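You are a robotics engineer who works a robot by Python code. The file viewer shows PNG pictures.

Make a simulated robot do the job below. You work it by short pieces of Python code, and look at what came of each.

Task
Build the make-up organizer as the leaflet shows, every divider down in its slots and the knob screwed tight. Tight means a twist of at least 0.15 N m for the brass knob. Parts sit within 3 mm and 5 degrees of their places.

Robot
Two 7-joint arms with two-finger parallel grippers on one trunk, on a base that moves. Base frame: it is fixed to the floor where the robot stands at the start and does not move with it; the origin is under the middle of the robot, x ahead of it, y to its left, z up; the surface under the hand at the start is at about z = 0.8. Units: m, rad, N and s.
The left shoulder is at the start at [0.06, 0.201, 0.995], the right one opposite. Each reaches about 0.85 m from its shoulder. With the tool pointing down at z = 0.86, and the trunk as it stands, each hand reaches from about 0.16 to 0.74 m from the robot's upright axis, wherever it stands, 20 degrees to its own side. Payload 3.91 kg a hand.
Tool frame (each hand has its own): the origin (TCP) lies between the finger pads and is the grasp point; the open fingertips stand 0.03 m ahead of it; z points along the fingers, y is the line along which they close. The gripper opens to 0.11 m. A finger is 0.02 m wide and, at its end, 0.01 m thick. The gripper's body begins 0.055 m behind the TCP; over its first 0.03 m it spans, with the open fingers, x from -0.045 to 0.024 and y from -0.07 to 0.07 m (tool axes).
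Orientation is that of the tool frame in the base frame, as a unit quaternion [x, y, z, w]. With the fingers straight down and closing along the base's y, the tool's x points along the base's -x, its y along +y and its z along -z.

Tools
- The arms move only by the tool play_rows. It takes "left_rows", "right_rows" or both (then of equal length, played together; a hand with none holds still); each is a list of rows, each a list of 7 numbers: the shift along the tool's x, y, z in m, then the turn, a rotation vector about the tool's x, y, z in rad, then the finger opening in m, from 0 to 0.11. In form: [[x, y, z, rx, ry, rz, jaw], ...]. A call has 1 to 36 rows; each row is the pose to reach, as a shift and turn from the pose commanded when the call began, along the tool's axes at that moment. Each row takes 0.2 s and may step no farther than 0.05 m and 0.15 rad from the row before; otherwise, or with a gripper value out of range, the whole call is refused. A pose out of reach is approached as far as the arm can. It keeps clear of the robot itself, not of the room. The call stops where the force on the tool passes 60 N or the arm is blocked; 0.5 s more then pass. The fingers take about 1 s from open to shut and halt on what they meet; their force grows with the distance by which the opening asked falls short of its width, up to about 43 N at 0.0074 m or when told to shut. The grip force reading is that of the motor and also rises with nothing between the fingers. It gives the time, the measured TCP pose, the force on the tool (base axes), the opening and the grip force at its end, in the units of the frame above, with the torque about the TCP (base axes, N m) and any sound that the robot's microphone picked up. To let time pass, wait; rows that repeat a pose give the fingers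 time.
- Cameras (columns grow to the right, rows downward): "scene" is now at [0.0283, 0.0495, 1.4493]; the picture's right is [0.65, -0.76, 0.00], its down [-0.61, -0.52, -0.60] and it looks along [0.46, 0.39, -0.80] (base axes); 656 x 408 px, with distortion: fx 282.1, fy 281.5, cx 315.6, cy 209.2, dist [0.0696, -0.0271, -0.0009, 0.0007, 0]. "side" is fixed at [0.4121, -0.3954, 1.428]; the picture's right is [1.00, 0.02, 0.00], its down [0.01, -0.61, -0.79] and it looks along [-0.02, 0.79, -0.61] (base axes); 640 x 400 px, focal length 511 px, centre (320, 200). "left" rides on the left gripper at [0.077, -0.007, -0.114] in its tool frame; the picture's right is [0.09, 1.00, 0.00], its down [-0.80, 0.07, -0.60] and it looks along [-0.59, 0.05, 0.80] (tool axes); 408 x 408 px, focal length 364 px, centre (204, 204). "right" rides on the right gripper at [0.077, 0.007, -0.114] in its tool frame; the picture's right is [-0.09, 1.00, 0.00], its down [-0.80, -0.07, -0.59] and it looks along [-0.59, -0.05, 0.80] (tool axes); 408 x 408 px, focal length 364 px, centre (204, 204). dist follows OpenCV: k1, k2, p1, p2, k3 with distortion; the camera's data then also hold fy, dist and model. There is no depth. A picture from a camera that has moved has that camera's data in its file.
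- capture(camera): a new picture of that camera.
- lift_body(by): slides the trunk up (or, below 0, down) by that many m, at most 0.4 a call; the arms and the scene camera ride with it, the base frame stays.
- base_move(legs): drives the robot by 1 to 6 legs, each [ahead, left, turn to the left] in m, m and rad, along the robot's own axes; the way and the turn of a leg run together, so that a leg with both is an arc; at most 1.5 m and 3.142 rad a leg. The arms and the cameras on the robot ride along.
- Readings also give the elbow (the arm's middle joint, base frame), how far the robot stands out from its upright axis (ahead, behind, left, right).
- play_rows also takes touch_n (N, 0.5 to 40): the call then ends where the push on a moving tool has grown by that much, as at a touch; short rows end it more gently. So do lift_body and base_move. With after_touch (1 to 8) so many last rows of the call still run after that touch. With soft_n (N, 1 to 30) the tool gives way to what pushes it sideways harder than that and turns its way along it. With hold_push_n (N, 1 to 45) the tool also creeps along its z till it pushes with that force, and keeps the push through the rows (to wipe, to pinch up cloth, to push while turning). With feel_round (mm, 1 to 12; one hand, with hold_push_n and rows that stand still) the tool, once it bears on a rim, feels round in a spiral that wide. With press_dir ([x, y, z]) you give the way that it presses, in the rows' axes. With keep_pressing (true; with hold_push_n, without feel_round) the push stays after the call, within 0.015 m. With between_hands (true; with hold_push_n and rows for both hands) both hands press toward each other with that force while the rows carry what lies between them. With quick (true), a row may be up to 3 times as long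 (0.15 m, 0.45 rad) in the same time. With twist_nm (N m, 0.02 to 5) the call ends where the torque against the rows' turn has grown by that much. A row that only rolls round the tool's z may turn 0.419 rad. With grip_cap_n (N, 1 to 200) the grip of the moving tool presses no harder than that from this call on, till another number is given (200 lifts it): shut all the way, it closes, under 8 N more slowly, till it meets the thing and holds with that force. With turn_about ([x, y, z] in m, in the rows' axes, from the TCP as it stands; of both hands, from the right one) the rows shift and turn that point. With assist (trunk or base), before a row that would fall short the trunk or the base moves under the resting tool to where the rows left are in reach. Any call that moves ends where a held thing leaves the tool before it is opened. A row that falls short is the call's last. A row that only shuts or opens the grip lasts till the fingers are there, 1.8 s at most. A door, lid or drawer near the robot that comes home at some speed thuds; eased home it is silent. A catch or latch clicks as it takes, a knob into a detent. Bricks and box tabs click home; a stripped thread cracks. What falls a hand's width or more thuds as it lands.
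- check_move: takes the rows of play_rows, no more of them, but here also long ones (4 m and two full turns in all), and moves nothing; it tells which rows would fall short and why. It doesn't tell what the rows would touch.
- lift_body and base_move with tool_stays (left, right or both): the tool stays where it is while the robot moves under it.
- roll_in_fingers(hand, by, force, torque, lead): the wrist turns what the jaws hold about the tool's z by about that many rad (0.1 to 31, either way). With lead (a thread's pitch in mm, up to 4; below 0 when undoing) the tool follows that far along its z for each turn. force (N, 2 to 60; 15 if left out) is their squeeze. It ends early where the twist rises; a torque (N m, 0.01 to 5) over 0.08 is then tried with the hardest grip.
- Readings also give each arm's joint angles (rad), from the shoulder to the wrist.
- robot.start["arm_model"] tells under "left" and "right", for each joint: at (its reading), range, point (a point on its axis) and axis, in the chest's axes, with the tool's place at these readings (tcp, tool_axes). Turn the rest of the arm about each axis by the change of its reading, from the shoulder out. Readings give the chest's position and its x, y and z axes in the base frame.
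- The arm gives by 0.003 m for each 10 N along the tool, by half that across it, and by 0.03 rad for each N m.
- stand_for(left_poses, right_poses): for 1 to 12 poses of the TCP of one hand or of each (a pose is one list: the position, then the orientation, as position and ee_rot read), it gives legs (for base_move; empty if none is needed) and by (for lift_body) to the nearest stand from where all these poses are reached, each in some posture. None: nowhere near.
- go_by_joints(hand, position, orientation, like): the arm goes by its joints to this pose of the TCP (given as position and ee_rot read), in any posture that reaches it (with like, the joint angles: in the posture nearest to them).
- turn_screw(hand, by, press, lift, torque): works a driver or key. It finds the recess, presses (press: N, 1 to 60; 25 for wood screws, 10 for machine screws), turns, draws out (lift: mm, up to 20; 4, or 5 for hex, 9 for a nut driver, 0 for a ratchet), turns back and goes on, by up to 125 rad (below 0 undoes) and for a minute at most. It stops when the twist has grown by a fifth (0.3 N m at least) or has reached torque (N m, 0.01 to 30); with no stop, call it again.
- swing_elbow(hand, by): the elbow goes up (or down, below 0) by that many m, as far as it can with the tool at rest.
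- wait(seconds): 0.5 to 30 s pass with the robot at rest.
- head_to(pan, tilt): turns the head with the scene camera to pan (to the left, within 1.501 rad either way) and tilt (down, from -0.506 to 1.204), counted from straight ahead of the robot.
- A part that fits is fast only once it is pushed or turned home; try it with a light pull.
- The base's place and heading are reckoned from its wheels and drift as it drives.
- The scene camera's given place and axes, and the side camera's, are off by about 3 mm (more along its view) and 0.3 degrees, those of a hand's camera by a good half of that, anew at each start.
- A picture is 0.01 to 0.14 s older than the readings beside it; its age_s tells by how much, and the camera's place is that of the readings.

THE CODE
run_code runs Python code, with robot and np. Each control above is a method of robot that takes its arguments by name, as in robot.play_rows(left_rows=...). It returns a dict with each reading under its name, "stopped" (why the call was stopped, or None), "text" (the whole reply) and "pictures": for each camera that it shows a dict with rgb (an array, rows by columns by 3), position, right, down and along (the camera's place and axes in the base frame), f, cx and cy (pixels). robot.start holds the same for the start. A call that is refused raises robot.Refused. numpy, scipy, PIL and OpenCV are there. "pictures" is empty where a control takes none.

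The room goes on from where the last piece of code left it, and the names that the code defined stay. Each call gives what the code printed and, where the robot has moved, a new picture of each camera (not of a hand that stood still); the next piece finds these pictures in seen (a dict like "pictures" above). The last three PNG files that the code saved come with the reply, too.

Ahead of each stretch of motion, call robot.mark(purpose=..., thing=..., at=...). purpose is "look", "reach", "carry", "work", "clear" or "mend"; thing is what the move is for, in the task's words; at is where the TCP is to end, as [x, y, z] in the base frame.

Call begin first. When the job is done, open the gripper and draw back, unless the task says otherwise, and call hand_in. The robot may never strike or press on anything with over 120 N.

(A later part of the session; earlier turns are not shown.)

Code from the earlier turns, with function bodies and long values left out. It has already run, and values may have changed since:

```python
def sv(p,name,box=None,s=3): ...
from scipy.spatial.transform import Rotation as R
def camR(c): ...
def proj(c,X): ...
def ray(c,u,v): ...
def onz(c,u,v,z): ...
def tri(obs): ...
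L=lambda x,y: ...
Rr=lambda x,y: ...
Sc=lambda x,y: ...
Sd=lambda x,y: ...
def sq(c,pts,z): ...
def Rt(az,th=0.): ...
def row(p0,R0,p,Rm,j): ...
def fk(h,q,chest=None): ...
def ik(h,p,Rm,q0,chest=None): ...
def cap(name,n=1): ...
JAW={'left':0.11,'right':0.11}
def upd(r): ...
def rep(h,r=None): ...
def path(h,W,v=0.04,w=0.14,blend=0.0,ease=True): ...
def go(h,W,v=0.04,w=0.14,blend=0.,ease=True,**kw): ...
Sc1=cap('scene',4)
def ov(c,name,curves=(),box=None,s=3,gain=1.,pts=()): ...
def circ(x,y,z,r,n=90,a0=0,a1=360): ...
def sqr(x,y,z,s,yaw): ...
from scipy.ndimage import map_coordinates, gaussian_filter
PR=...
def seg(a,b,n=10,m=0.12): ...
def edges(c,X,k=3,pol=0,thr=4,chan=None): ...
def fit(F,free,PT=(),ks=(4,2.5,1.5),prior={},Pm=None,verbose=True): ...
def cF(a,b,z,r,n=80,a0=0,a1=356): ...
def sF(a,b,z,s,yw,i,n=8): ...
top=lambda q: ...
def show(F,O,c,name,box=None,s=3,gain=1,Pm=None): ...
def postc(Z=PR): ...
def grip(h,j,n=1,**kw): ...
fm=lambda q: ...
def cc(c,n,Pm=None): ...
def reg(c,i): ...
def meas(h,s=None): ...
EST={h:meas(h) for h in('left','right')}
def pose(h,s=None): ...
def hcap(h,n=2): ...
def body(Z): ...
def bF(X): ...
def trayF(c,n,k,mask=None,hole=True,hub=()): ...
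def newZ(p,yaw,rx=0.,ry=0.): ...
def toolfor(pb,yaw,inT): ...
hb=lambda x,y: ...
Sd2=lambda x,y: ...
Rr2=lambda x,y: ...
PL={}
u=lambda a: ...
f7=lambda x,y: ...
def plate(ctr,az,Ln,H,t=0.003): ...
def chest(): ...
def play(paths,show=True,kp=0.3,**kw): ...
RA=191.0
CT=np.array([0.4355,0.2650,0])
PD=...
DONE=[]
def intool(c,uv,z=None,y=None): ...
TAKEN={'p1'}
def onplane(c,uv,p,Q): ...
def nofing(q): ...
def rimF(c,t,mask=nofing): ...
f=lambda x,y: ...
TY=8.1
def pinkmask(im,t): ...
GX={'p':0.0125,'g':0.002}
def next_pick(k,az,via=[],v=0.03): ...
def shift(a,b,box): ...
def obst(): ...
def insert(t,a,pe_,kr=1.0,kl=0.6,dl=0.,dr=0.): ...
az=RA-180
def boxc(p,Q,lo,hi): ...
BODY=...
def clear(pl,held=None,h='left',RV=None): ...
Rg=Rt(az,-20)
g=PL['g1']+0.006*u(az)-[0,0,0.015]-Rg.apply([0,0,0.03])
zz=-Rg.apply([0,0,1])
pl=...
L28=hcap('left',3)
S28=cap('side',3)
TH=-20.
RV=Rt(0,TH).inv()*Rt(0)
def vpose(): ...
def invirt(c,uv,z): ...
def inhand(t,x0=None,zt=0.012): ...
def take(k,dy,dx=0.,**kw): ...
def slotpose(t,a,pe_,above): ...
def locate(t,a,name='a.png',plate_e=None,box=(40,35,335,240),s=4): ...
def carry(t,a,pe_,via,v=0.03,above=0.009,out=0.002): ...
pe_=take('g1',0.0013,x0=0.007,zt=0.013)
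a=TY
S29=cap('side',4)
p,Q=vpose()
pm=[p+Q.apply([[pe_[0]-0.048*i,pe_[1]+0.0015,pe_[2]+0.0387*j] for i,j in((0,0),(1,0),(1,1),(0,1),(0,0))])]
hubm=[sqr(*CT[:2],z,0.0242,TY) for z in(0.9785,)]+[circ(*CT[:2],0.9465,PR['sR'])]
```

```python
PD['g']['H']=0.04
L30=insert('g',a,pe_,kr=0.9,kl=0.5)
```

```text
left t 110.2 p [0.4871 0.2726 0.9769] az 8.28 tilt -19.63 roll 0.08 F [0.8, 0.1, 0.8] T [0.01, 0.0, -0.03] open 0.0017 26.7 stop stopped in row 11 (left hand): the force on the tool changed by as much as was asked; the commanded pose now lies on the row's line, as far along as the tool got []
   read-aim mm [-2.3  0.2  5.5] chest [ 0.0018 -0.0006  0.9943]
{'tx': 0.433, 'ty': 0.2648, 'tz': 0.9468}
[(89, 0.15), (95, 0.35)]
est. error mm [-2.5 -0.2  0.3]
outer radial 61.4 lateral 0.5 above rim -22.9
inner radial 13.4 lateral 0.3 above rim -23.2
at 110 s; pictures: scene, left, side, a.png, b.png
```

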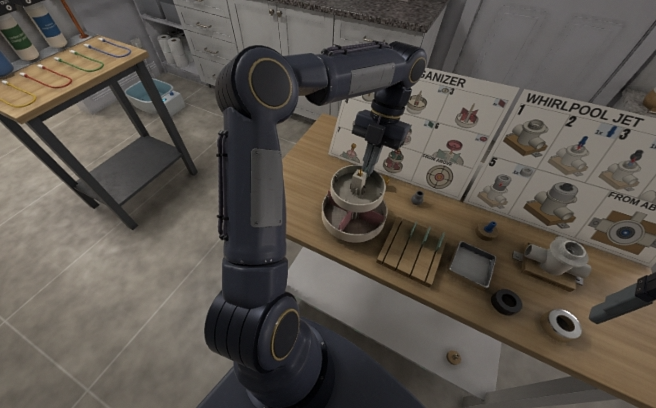

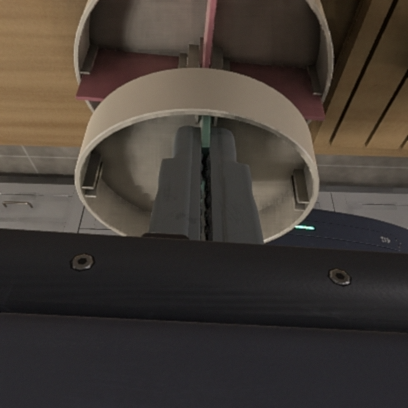

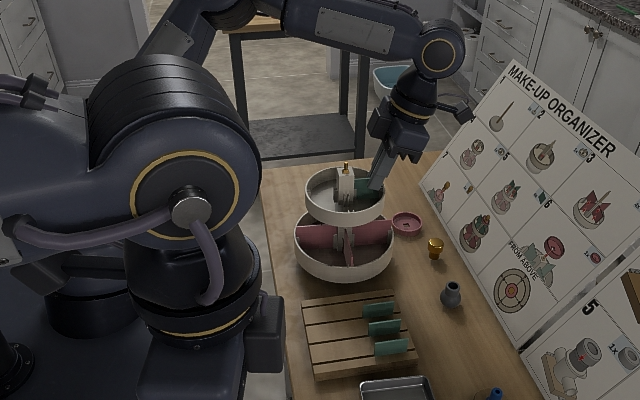

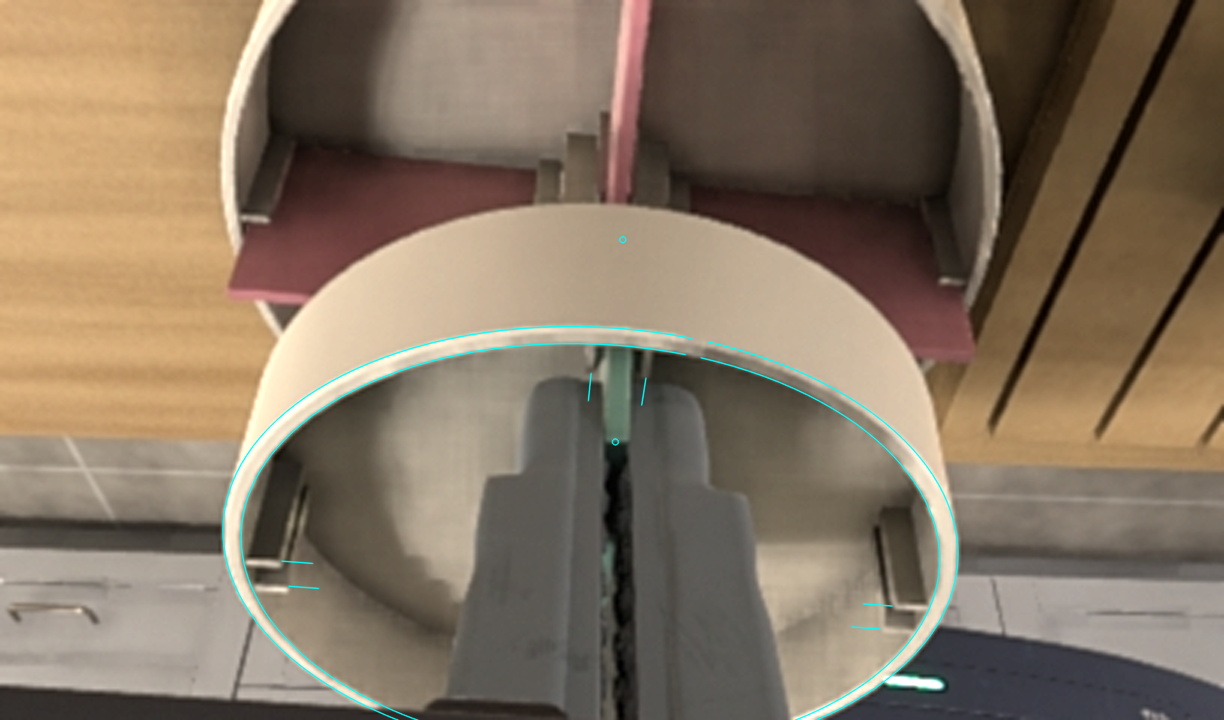

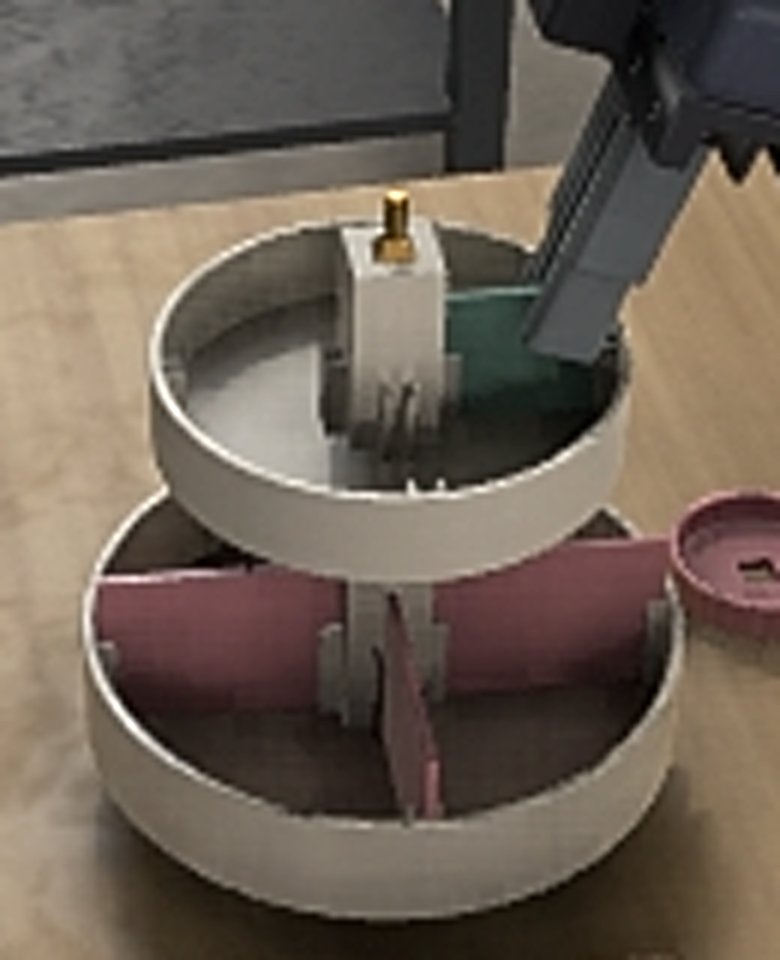

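```python
DONE.append(('g',TY));TH=0.;RV=R.identity()
az=RA-180
L31=next_pick('g2',az,[((0.505,0.20,1.02),Rt(az,-10),0.022),((0.495,0.125,0.99),Rt(az,-2),0.022)])
```

```text
left t 111.0 p [0.4867 0.2729 0.9772] az 8.28 tilt -19.74 roll 0.07 F [-0.1, 0.5, -0.7] T [0.03, -0.01, 0.0] open 0.0217 0.1 stop None []
14 rows [(5.2, ('f1', 'rim2')), (5.2, ('f2', 'rim2')), (9.2, ('f1', 'g3')), (9.3, ('f2', 'g@8')), (10.9, ('f1', 'g@8')), (11.0, ('f1', 'g2')), (11.0, ('f2', 'g2'))]
left t 114.2 p [0.4873 0.1181 0.8571] az 10.90 tilt -0.22 roll -0.14 F [-0.7, 0.6, -0.9] T [-0.02, -0.01, -0.04] open 0.0217 0.0 stop None []
   read-aim mm [-0.8  0.6  0.6] chest [ 0.0018 -0.001   0.9944]
at 114 s; pictures: scene, left, side, a.png
```

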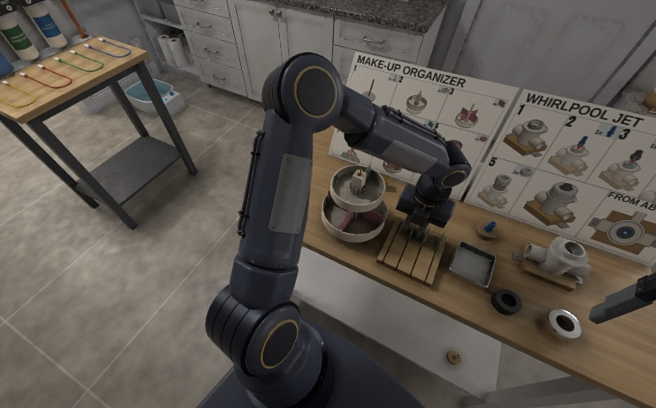

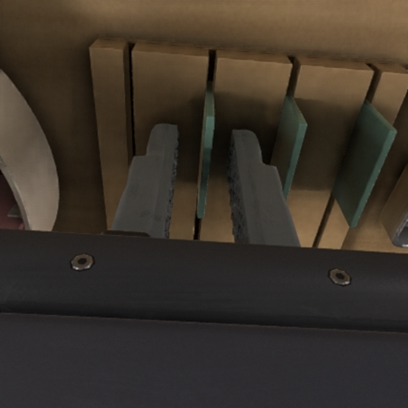

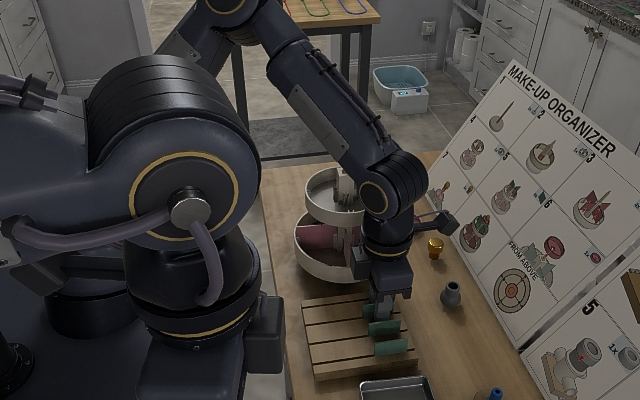

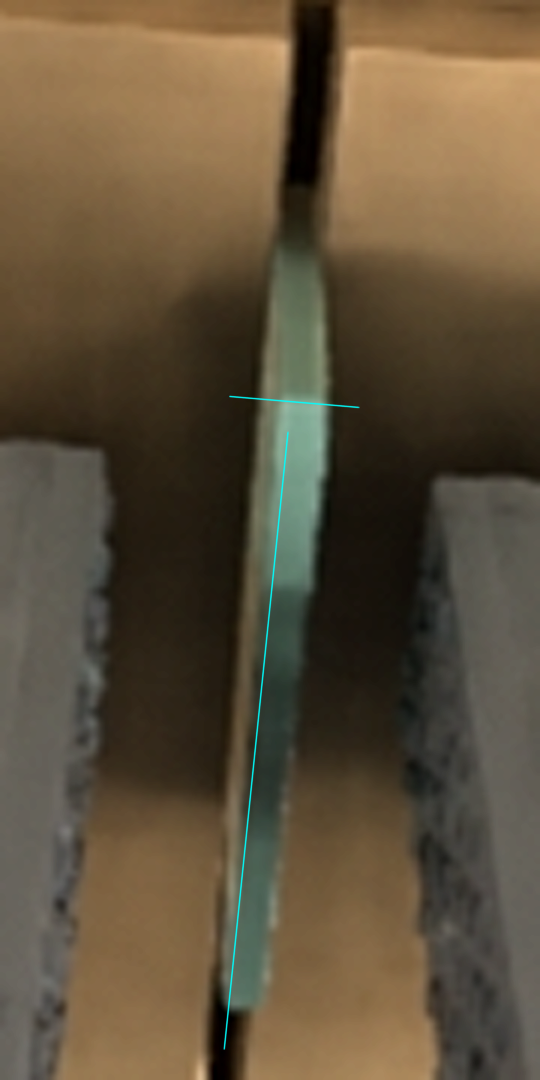

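```python
def zt_of(c,a_,b_):
    zs=np.array([0.009,0.015]);Ls=[invirt(c,(160+a_[0]/6,50+a_[1]/6),z)[0]-invirt(c,(160+b_[0]/6,50+b_[1]/6),z)[0] for z in zs];print(Ls);return float(np.interp(0.0479,Ls,zs))
print(zt_of(L31,(304,399),(243,1009)))
pe_=take('g2',0.0008)
a=TY+90;p,Q=pose('left')
L32=carry('g',a,pe_,[(p+[0,0,0.04],None,0),(p+[0.005,0.02,0.165],Rt(15),0),(CT+0.07*u(8)+[0,0,1.035],Rt(45),0),(CT+0.06*u(65)+[0,0,1.03],Rt(82),0),(CT+0.052*u(a)+[0,0,1.022],Rt(a),0)],out=0.0015)
```

```text
[np.float64(0.04708681537536082), np.float64(0.049368357562488356)]
0.01113851305286529
left t 115.0 p [0.4862 0.1164 0.8567] az 10.90 tilt -0.46 roll -0.04 F [0.3, -0.2, 0.4] T [0.01, -0.01, 0.03] open 0.0143 0.1 stop None []
   read-aim mm [-1.8 -0.5  0. ] chest [ 0.0018 -0.001   0.9944]
left t 117.0 p [0.4867 0.1165 0.857 ] az 10.78 tilt -0.09 roll -0.24 F [0.9, -0.6, 0.1] T [-0.02, 0.01, 0.02] open 0.0018 26.8 stop None []
plate outer edge x 0.0222 18.5
21 rows [(2.1, ('held', 'hub')), (9.5, ('held', 'rim2')), (9.6, ('held', 'post')), (17.9, ('f1', 'hub')), (17.9, ('f2', 'hub')), (17.9, ('held', 'g@8')), (19.3, ('f1', 'g3'))]
left t 121.5 p [0.4288 0.3044 1.0069] az 98.03 tilt -0.02 roll 0.32 F [0.0, -0.1, 0.6] T [0.02, 0.0, 0.03] open 0.0018 26.1 stop None []
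   read-aim mm [-1.1 -0.6 -0.6] chest [ 0.0014 -0.0006  0.9944]
{'tx': 0.4368, 'ty': 0.264, 'tz': 0.9463}
[(91, 0.15), (98, 0.2)]
est. error mm [ 1.3 -1.  -0.2]
outer radial 63.7 lateral 1.6 above rim 9.0
inner radial 15.7 lateral 1.7 above rim 9.0
at 122 s; pictures: scene, left, side, a.png
```

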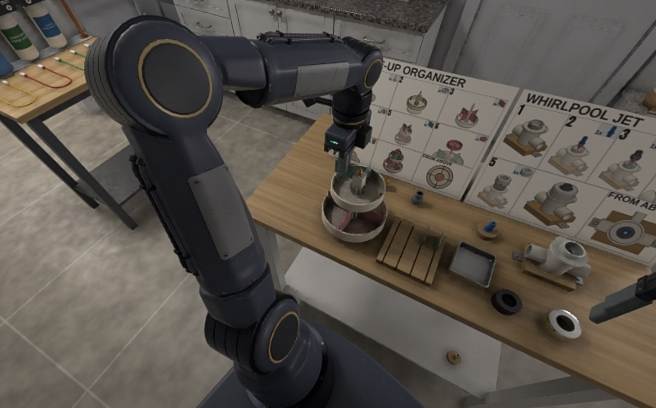

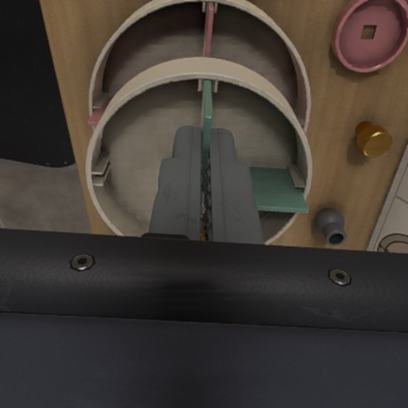

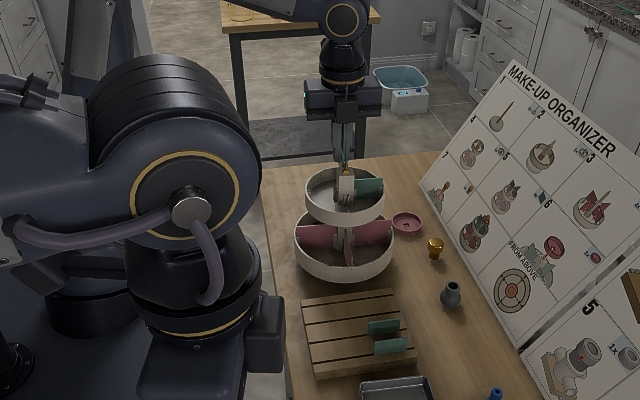

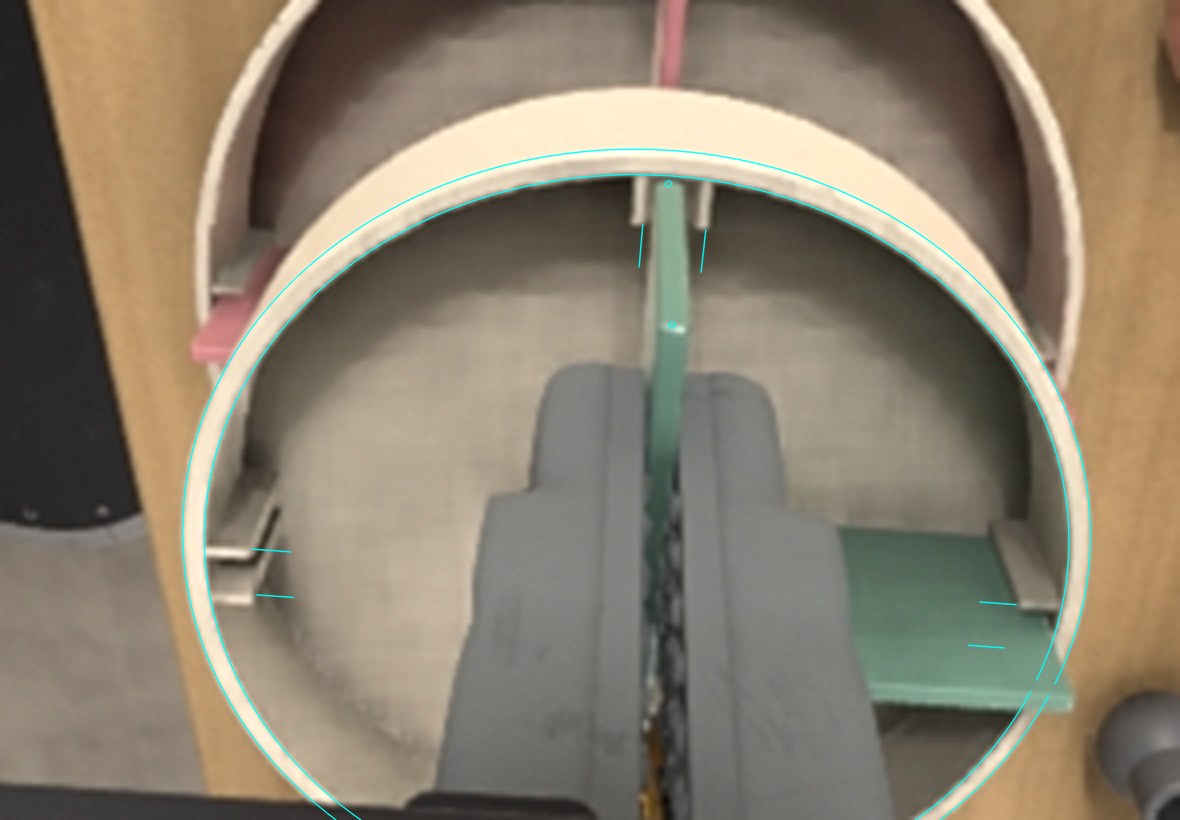

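```python
pe_=(pe_[0]+0.0002,pe_[1],0.012)
L33=insert('g',a,pe_,kr=1.0,kl=0.55)
```

```text
left t 124.4 p [0.4308 0.3029 0.9746] az 98.03 tilt -0.10 roll 0.24 F [0.3, -0.3, -1.7] T [0.01, -0.01, 0.01] open 0.0018 26.7 stop stopped in row 11 (left hand): the force on the tool changed by as much as was asked; the commanded pose now lies on the row's line, as far along as the tool got []
   read-aim mm [1.  0.2 4.3] chest [ 0.0015 -0.0006  0.9943]
{'tx': 0.4369, 'ty': 0.2646, 'tz': 0.9468}
[(78, 0.11), (82, 0.29)]
est. error mm [ 1.4 -0.4  0.3]
outer radial 61.2 lateral 0.8 above rim -24.2
inner radial 13.2 lateral 0.9 above rim -24.2
at 124 s; pictures: scene, left, side, a.png, b.png
```

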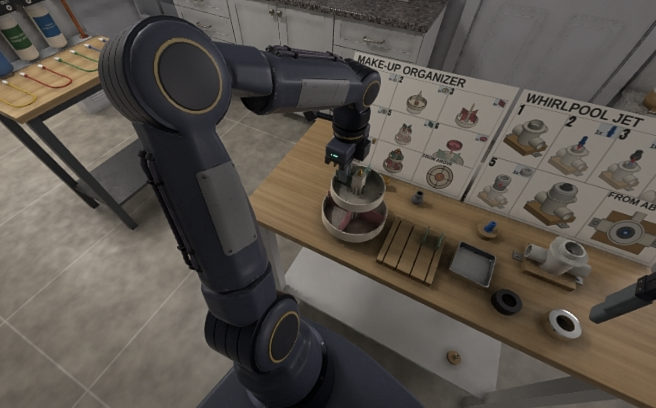

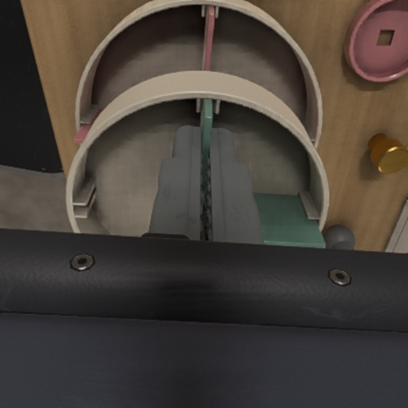

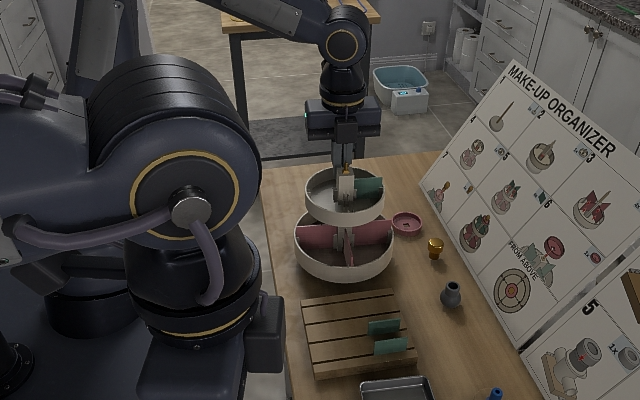

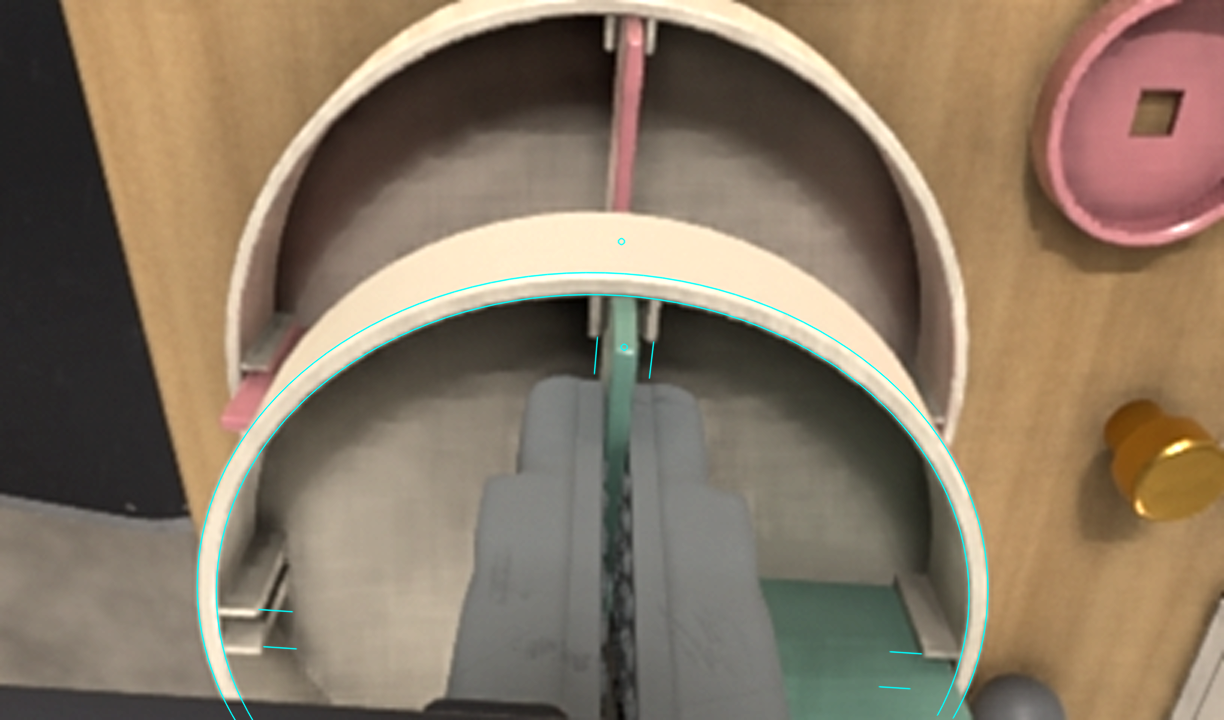

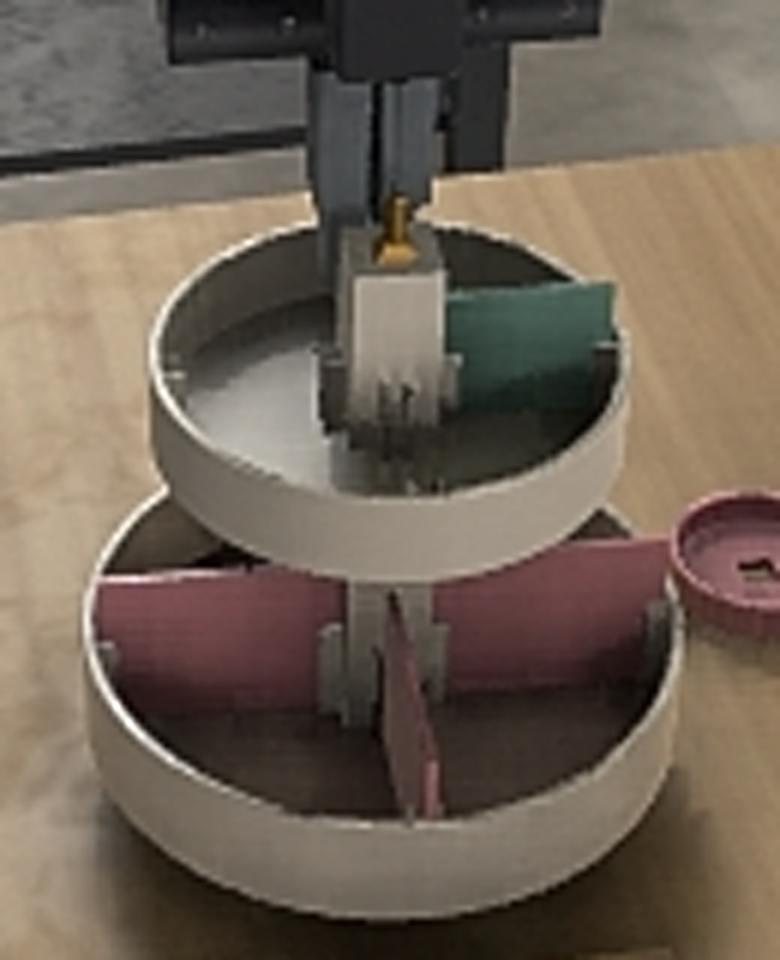

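```python
DONE.append(('g',TY+90))
for k in('g3','g4'):PL[k]=PL[k]+[0,-0.0005,0]
L34=next_pick('g3',RA,[((0.445,0.29,1.05),Rt(108),0.022),((0.485,0.13,1.02),Rt(RA-20),0.022),((0.491,0.086,0.96),Rt(RA),0.022)])
```

```text
left t 125.1 p [0.431  0.3025 0.9749] az 98.03 tilt -0.10 roll 0.24 F [-0.3, -0.2, -0.2] T [0.01, -0.03, 0.0] open 0.0219 0.0 stop None []
20 rows [(9.2, ('f2', 'g4')), (9.8, ('f2', 'rim2')), (10.3, ('f1', 'rim2')), (10.4, ('f1', 'g@98')), (11.0, ('f1', 'g3')), (11.0, ('f2', 'g3')), (11.1, ('f2', 'g@98'))]
left t 129.6 p [0.4896 0.0816 0.8564] az 190.90 tilt 0.45 roll 0.16 F [-0.4, 0.7, 0.1] T [0.03, 0.01, 0.02] open 0.0219 0.1 stop None []
   read-aim mm [-2.2 -1.9  0.4] chest [ 0.0024 -0.0001  0.994 ]
at 130 s; pictures: scene, left, side, a.png
```

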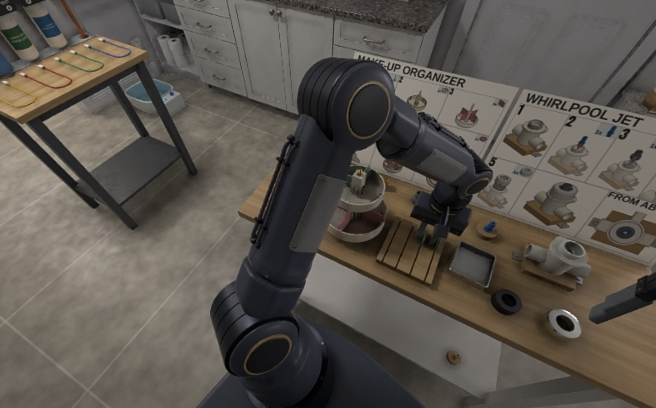

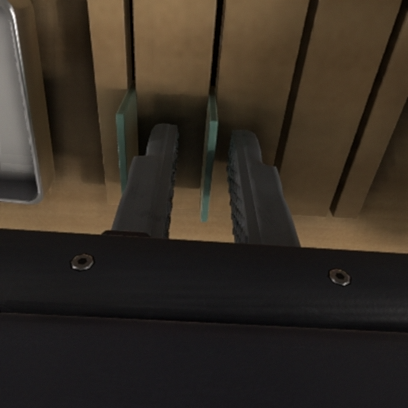

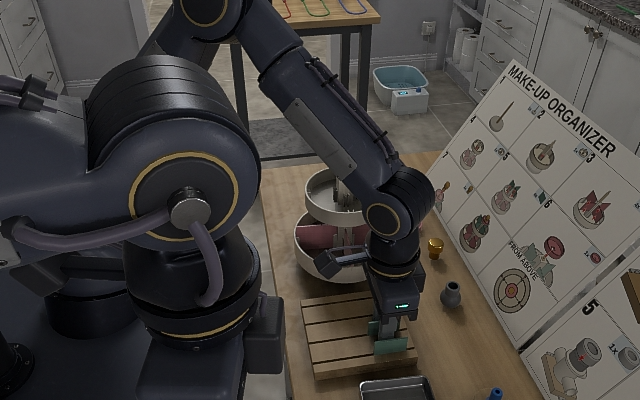

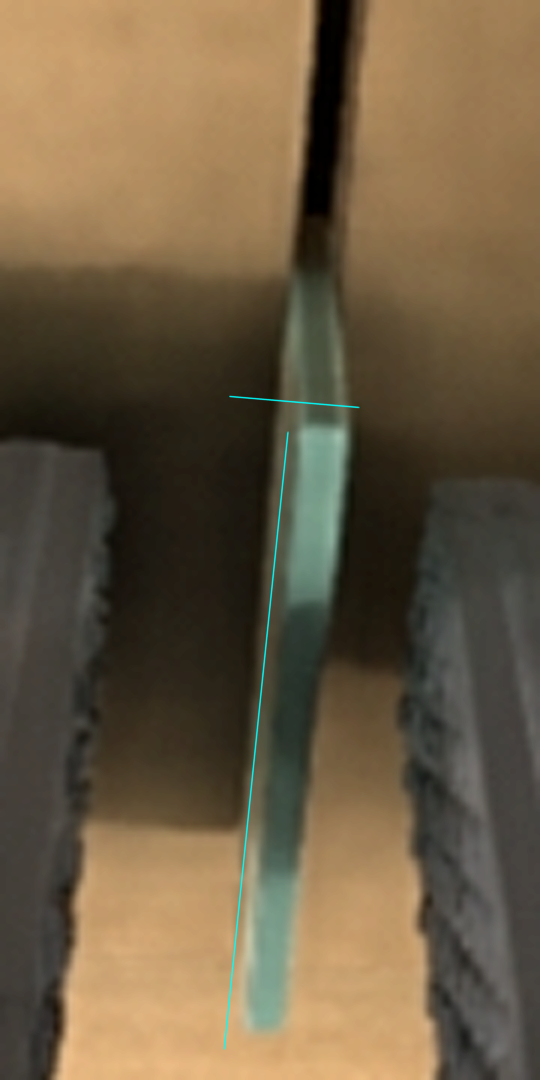

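```python
print(zt_of(L34,(323,427),(264,1031)))
pe_=take('g3',0.0012)
a=TY+180;p,Q=pose('left')
L35=carry('g',a,pe_,[(p+[0,0,0.04],None,0),(p+[-0.03,0.04,0.16],None,0),(CT+0.056*u(a)+0.02*u(a+90)+[0,0,1.026],Rt(a),0)],out=0.0015)
```

```text
[np.float64(0.04733564200492902), np.float64(0.0496292408250676)]
0.010476347101635357
left t 130.4 p [0.4898 0.0821 0.8569] az 190.91 tilt 0.18 roll 0.48 F [0.8, -0.3, -0.3] T [-0.02, -0.02, 0.01] open 0.0148 0.0 stop None []
   read-aim mm [-1.1 -2.   0.8] chest [ 0.0024 -0.0001  0.994 ]
left t 132.4 p [0.4908 0.0834 0.857 ] az 190.91 tilt 0.30 roll 0.49 F [0.1, -0.3, 2.1] T [-0.02, -0.05, -0.04] open 0.0019 26.1 stop None []
plate outer edge x 0.0217 33.2
15 rows [(2.1, ('held', 'hub')), (9.4, ('held', 'rim2')), (9.6, ('held', 'post')), (17.9, ('held', 'g@98')), (18.4, ('f1', 'hub')), (18.4, ('f2', 'hub')), (20.8, ('f2', 'g4'))]
left t 136.3 p [0.3948 0.2585 1.0067] az 188.15 tilt -0.00 roll 0.00 F [0.2, 1.2, -0.4] T [0.0, 0.0, 0.0] open 0.0019 27.4 stop None []
   read-aim mm [-0.3 -1.8 -0.8] chest [0.0019 0.0004 0.994 ]
{'tx': 0.4368, 'ty': 0.2664, 'tz': 0.9462}
[(82, 0.14), (100, 0.28)]
est. error mm [ 1.3  1.4 -0.3]
outer radial 63.9 lateral 1.1 above rim 9.0
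inner radial 15.9 lateral 1.1 above rim 9.1
at 136 s; pictures: scene, left, side, a.png
```

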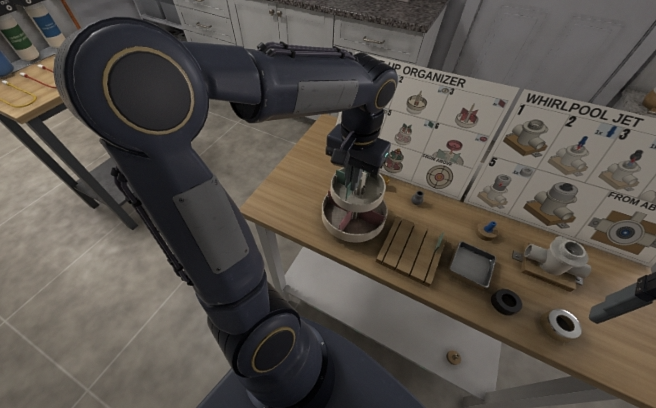

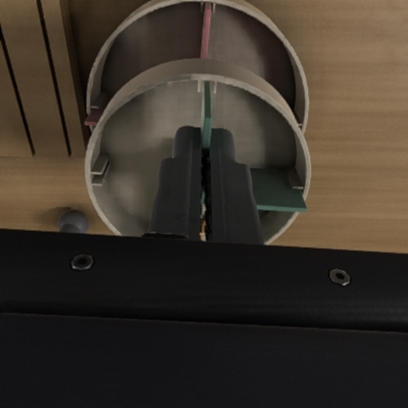

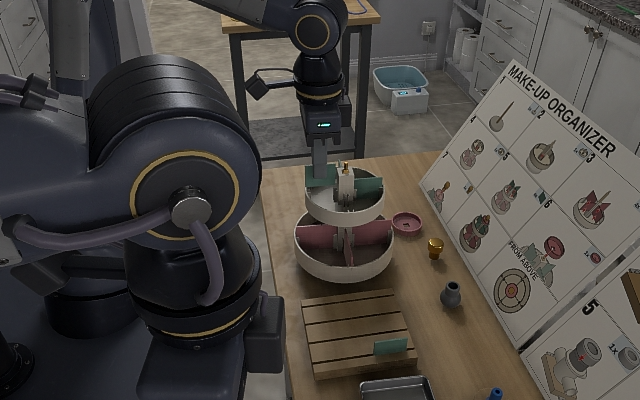

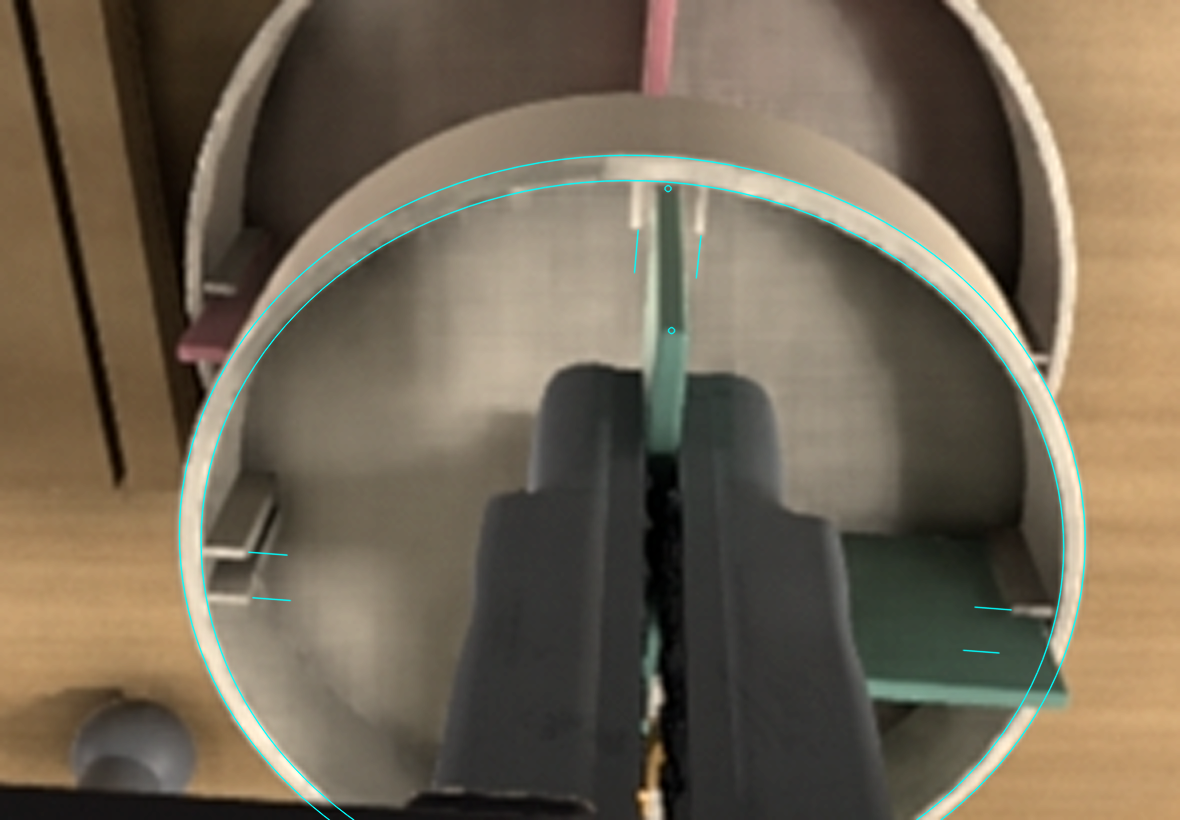

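```python
pe_=(pe_[0]+0.0003,pe_[1],0.012)
L36=insert('g',a,pe_,kr=1.0,kl=0.55)
```

```text
left t 139.3 p [0.3971 0.2596 0.9754] az 188.15 tilt -0.00 roll 0.00 F [0.6, 0.1, 0.4] T [0.01, 0.0, -0.02] open 0.0019 26.7 stop stopped in row 12 (left hand): the force on the tool changed by as much as was asked; the commanded pose now lies on the row's line, as far along as the tool got []
   read-aim mm [-0.3  0.1  5.1] chest [0.002  0.0004 0.9939]
{'tx': 0.4364, 'ty': 0.2649, 'tz': 0.9475}
[(71, 0.14), (81, 0.34)]
est. error mm [ 0.9 -0.1  1. ]
outer radial 61.6 lateral 0.1 above rim -24.1
inner radial 13.6 lateral 0.1 above rim -24.1
at 139 s; pictures: scene, left, side, a.png, b.png
```

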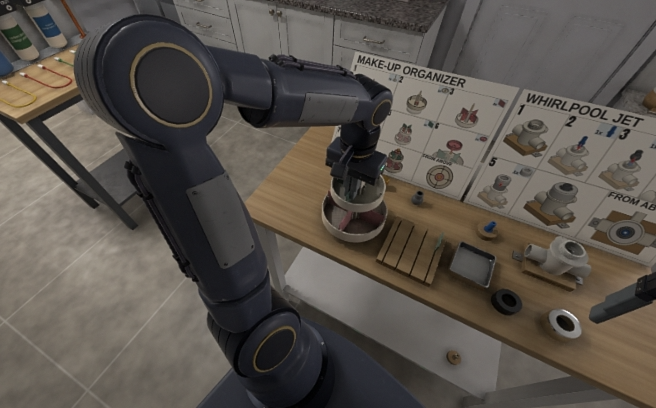

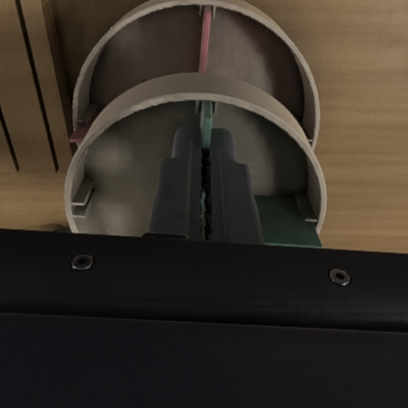

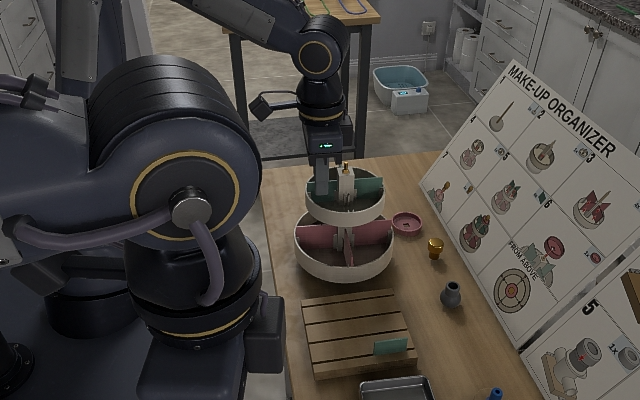

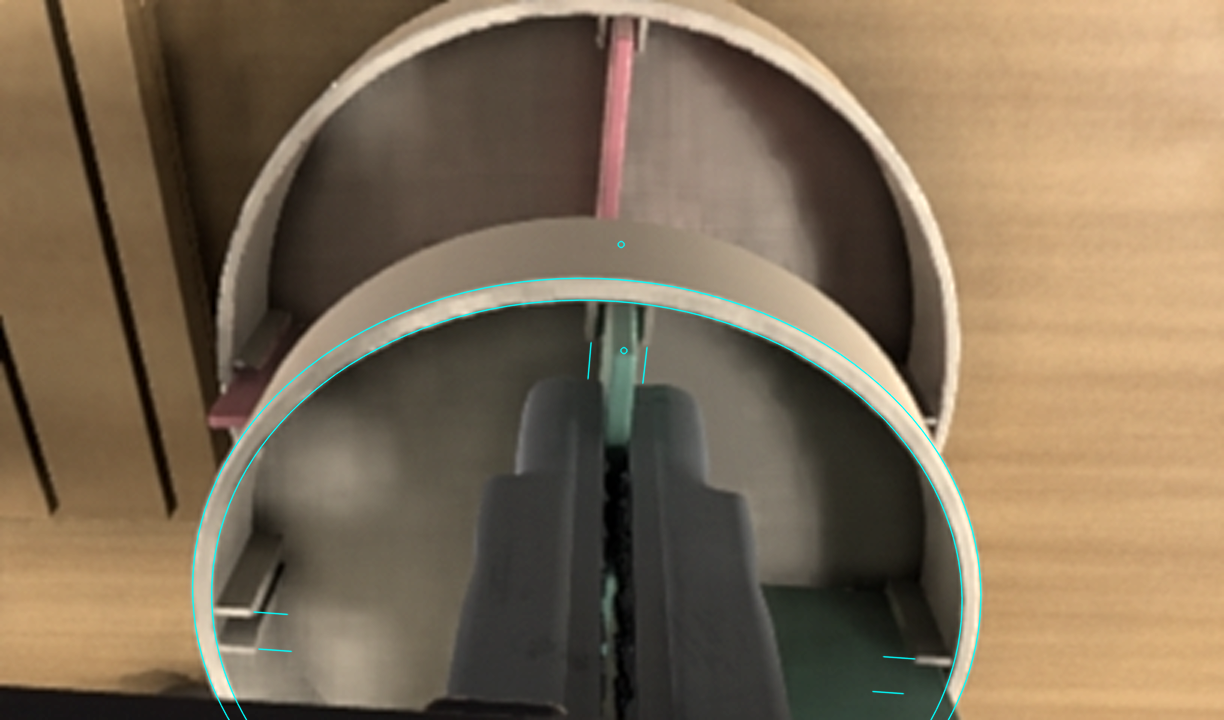

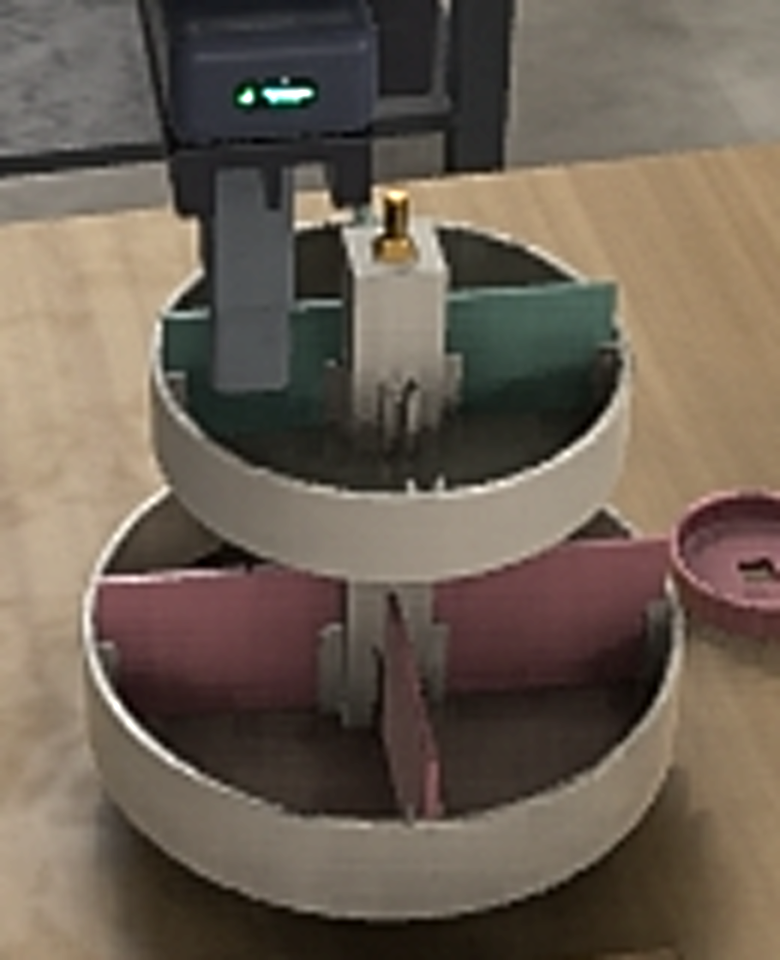

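```python
DONE.append(('g',TY+180));PL['g4']=PL['g4']+[0,0.001,0]
L37=next_pick('g4',RA,[((0.405,0.21,1.02),Rt(RA),0.022),((0.49,0.065,0.96),Rt(RA),0.022)])
```

```text
left t 140.3 p [0.3982 0.2606 0.9736] az 188.15 tilt -0.00 roll 0.00 F [0.5, 0.2, 0.3] T [0.01, 0.02, -0.01] open 0.0218 0.0 stop None []
16 rows [(9.1, ('f1', 'rim2')), (9.4, ('f2', 'rim2')), (9.9, ('f1', 'g@188')), (10.7, ('f2', 'g@188')), (11.0, ('f1', 'g4')), (11.0, ('f2', 'g4')), (17.8, ('f1', 'hub'))]
left t 144.0 p [0.5008 0.0515 0.8573] az 191.02 tilt 0.11 roll 0.01 F [0.4, -0.5, 1.0] T [-0.03, 0.0, 0.02] open 0.0218 0.0 stop None []
   read-aim mm [3.1 1.5 1. ] chest [ 0.0024 -0.0001  0.994 ]
at 144 s; pictures: scene, left, side, a.png
```

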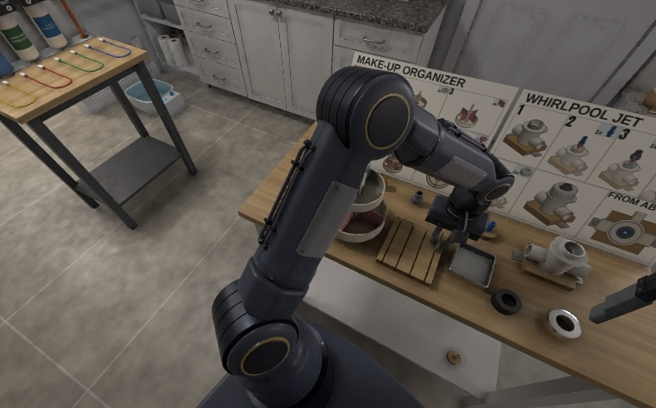

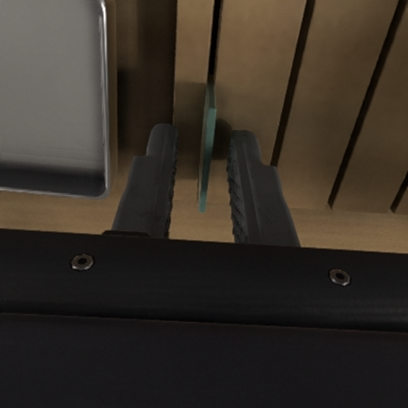

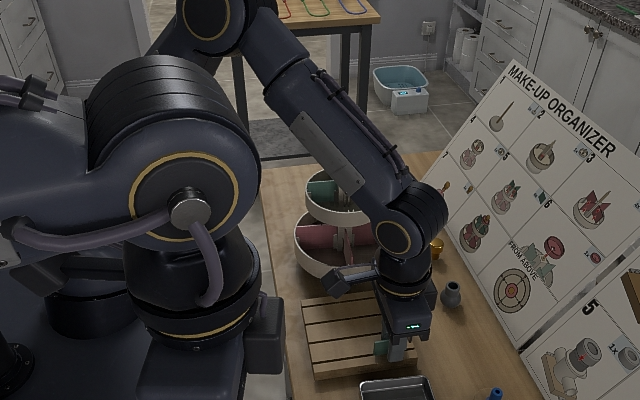

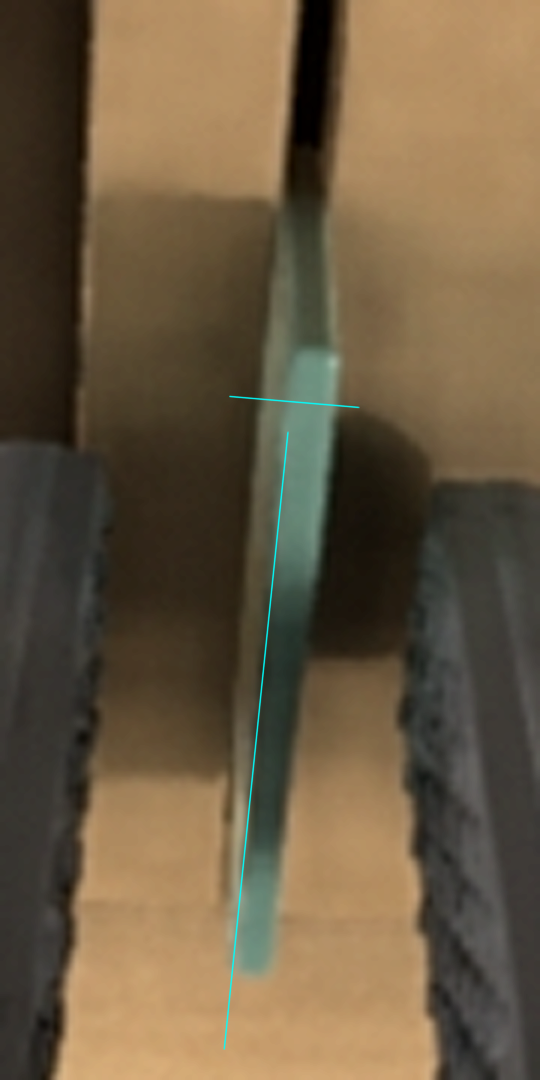

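```python
print(zt_of(L37,(316,350),(252,974)))
pe_=take('g4',0.0007,x0=0.025)
a=TY+270;p,Q=pose('left')
L38=carry('g',a,pe_,[(p+[0,0,0.045],None,0),(p+[-0.02,0.06,0.16],Rt(240),0),(CT+0.065*u(a)+[0,0,1.024],Rt(a),0)],out=0.0015)
```

```text
[np.float64(0.04692232189521511), np.float64(0.04919589372351782)]
0.011580111415740278
left t 144.7 p [0.5005 0.0517 0.857 ] az 191.02 tilt 0.11 roll 0.01 F [-0.1, -0.3, -0.1] T [0.0, 0.01, -0.02] open 0.015 0.0 stop None []
   read-aim mm [2.  0.7 0.4] chest [ 0.0024 -0.0002  0.994 ]
left t 146.0 p [0.5004 0.0516 0.857 ] az 191.02 tilt 0.14 roll -0.22 F [-0.2, 0.1, 0.0] T [-0.01, -0.01, 0.0] open 0.0018 26.7 stop None []
plate outer edge x 0.0252 21.9
17 rows [(2.1, ('held', 'hub')), (9.5, ('held', 'rim2')), (9.6, ('held', 'post')), (14.9, ('f1', 'hub')), (14.9, ('f2', 'hub')), (17.9, ('held', 'g@188')), (18.5, ('held', 'g@8'))]
left t 149.7 p [0.4409 0.2293 1.0079] az 278.19 tilt -0.08 roll -0.09 F [0.1, 0.1, -0.4] T [0.03, 0.01, 0.0] open 0.0018 26.5 stop None []
   read-aim mm [0.9 0.4 0.4] chest [0.0021 0.0003 0.994 ]
{'tx': 0.4348, 'ty': 0.2669, 'tz': 0.9468}
[(91, 0.4), (102, 0.36)]
est. error mm [-0.7  1.9  0.3]
outer radial 63.5 lateral 0.6 above rim 8.8
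inner radial 15.5 lateral 0.5 above rim 8.9
at 150 s; pictures: scene, left, side, a.png
```

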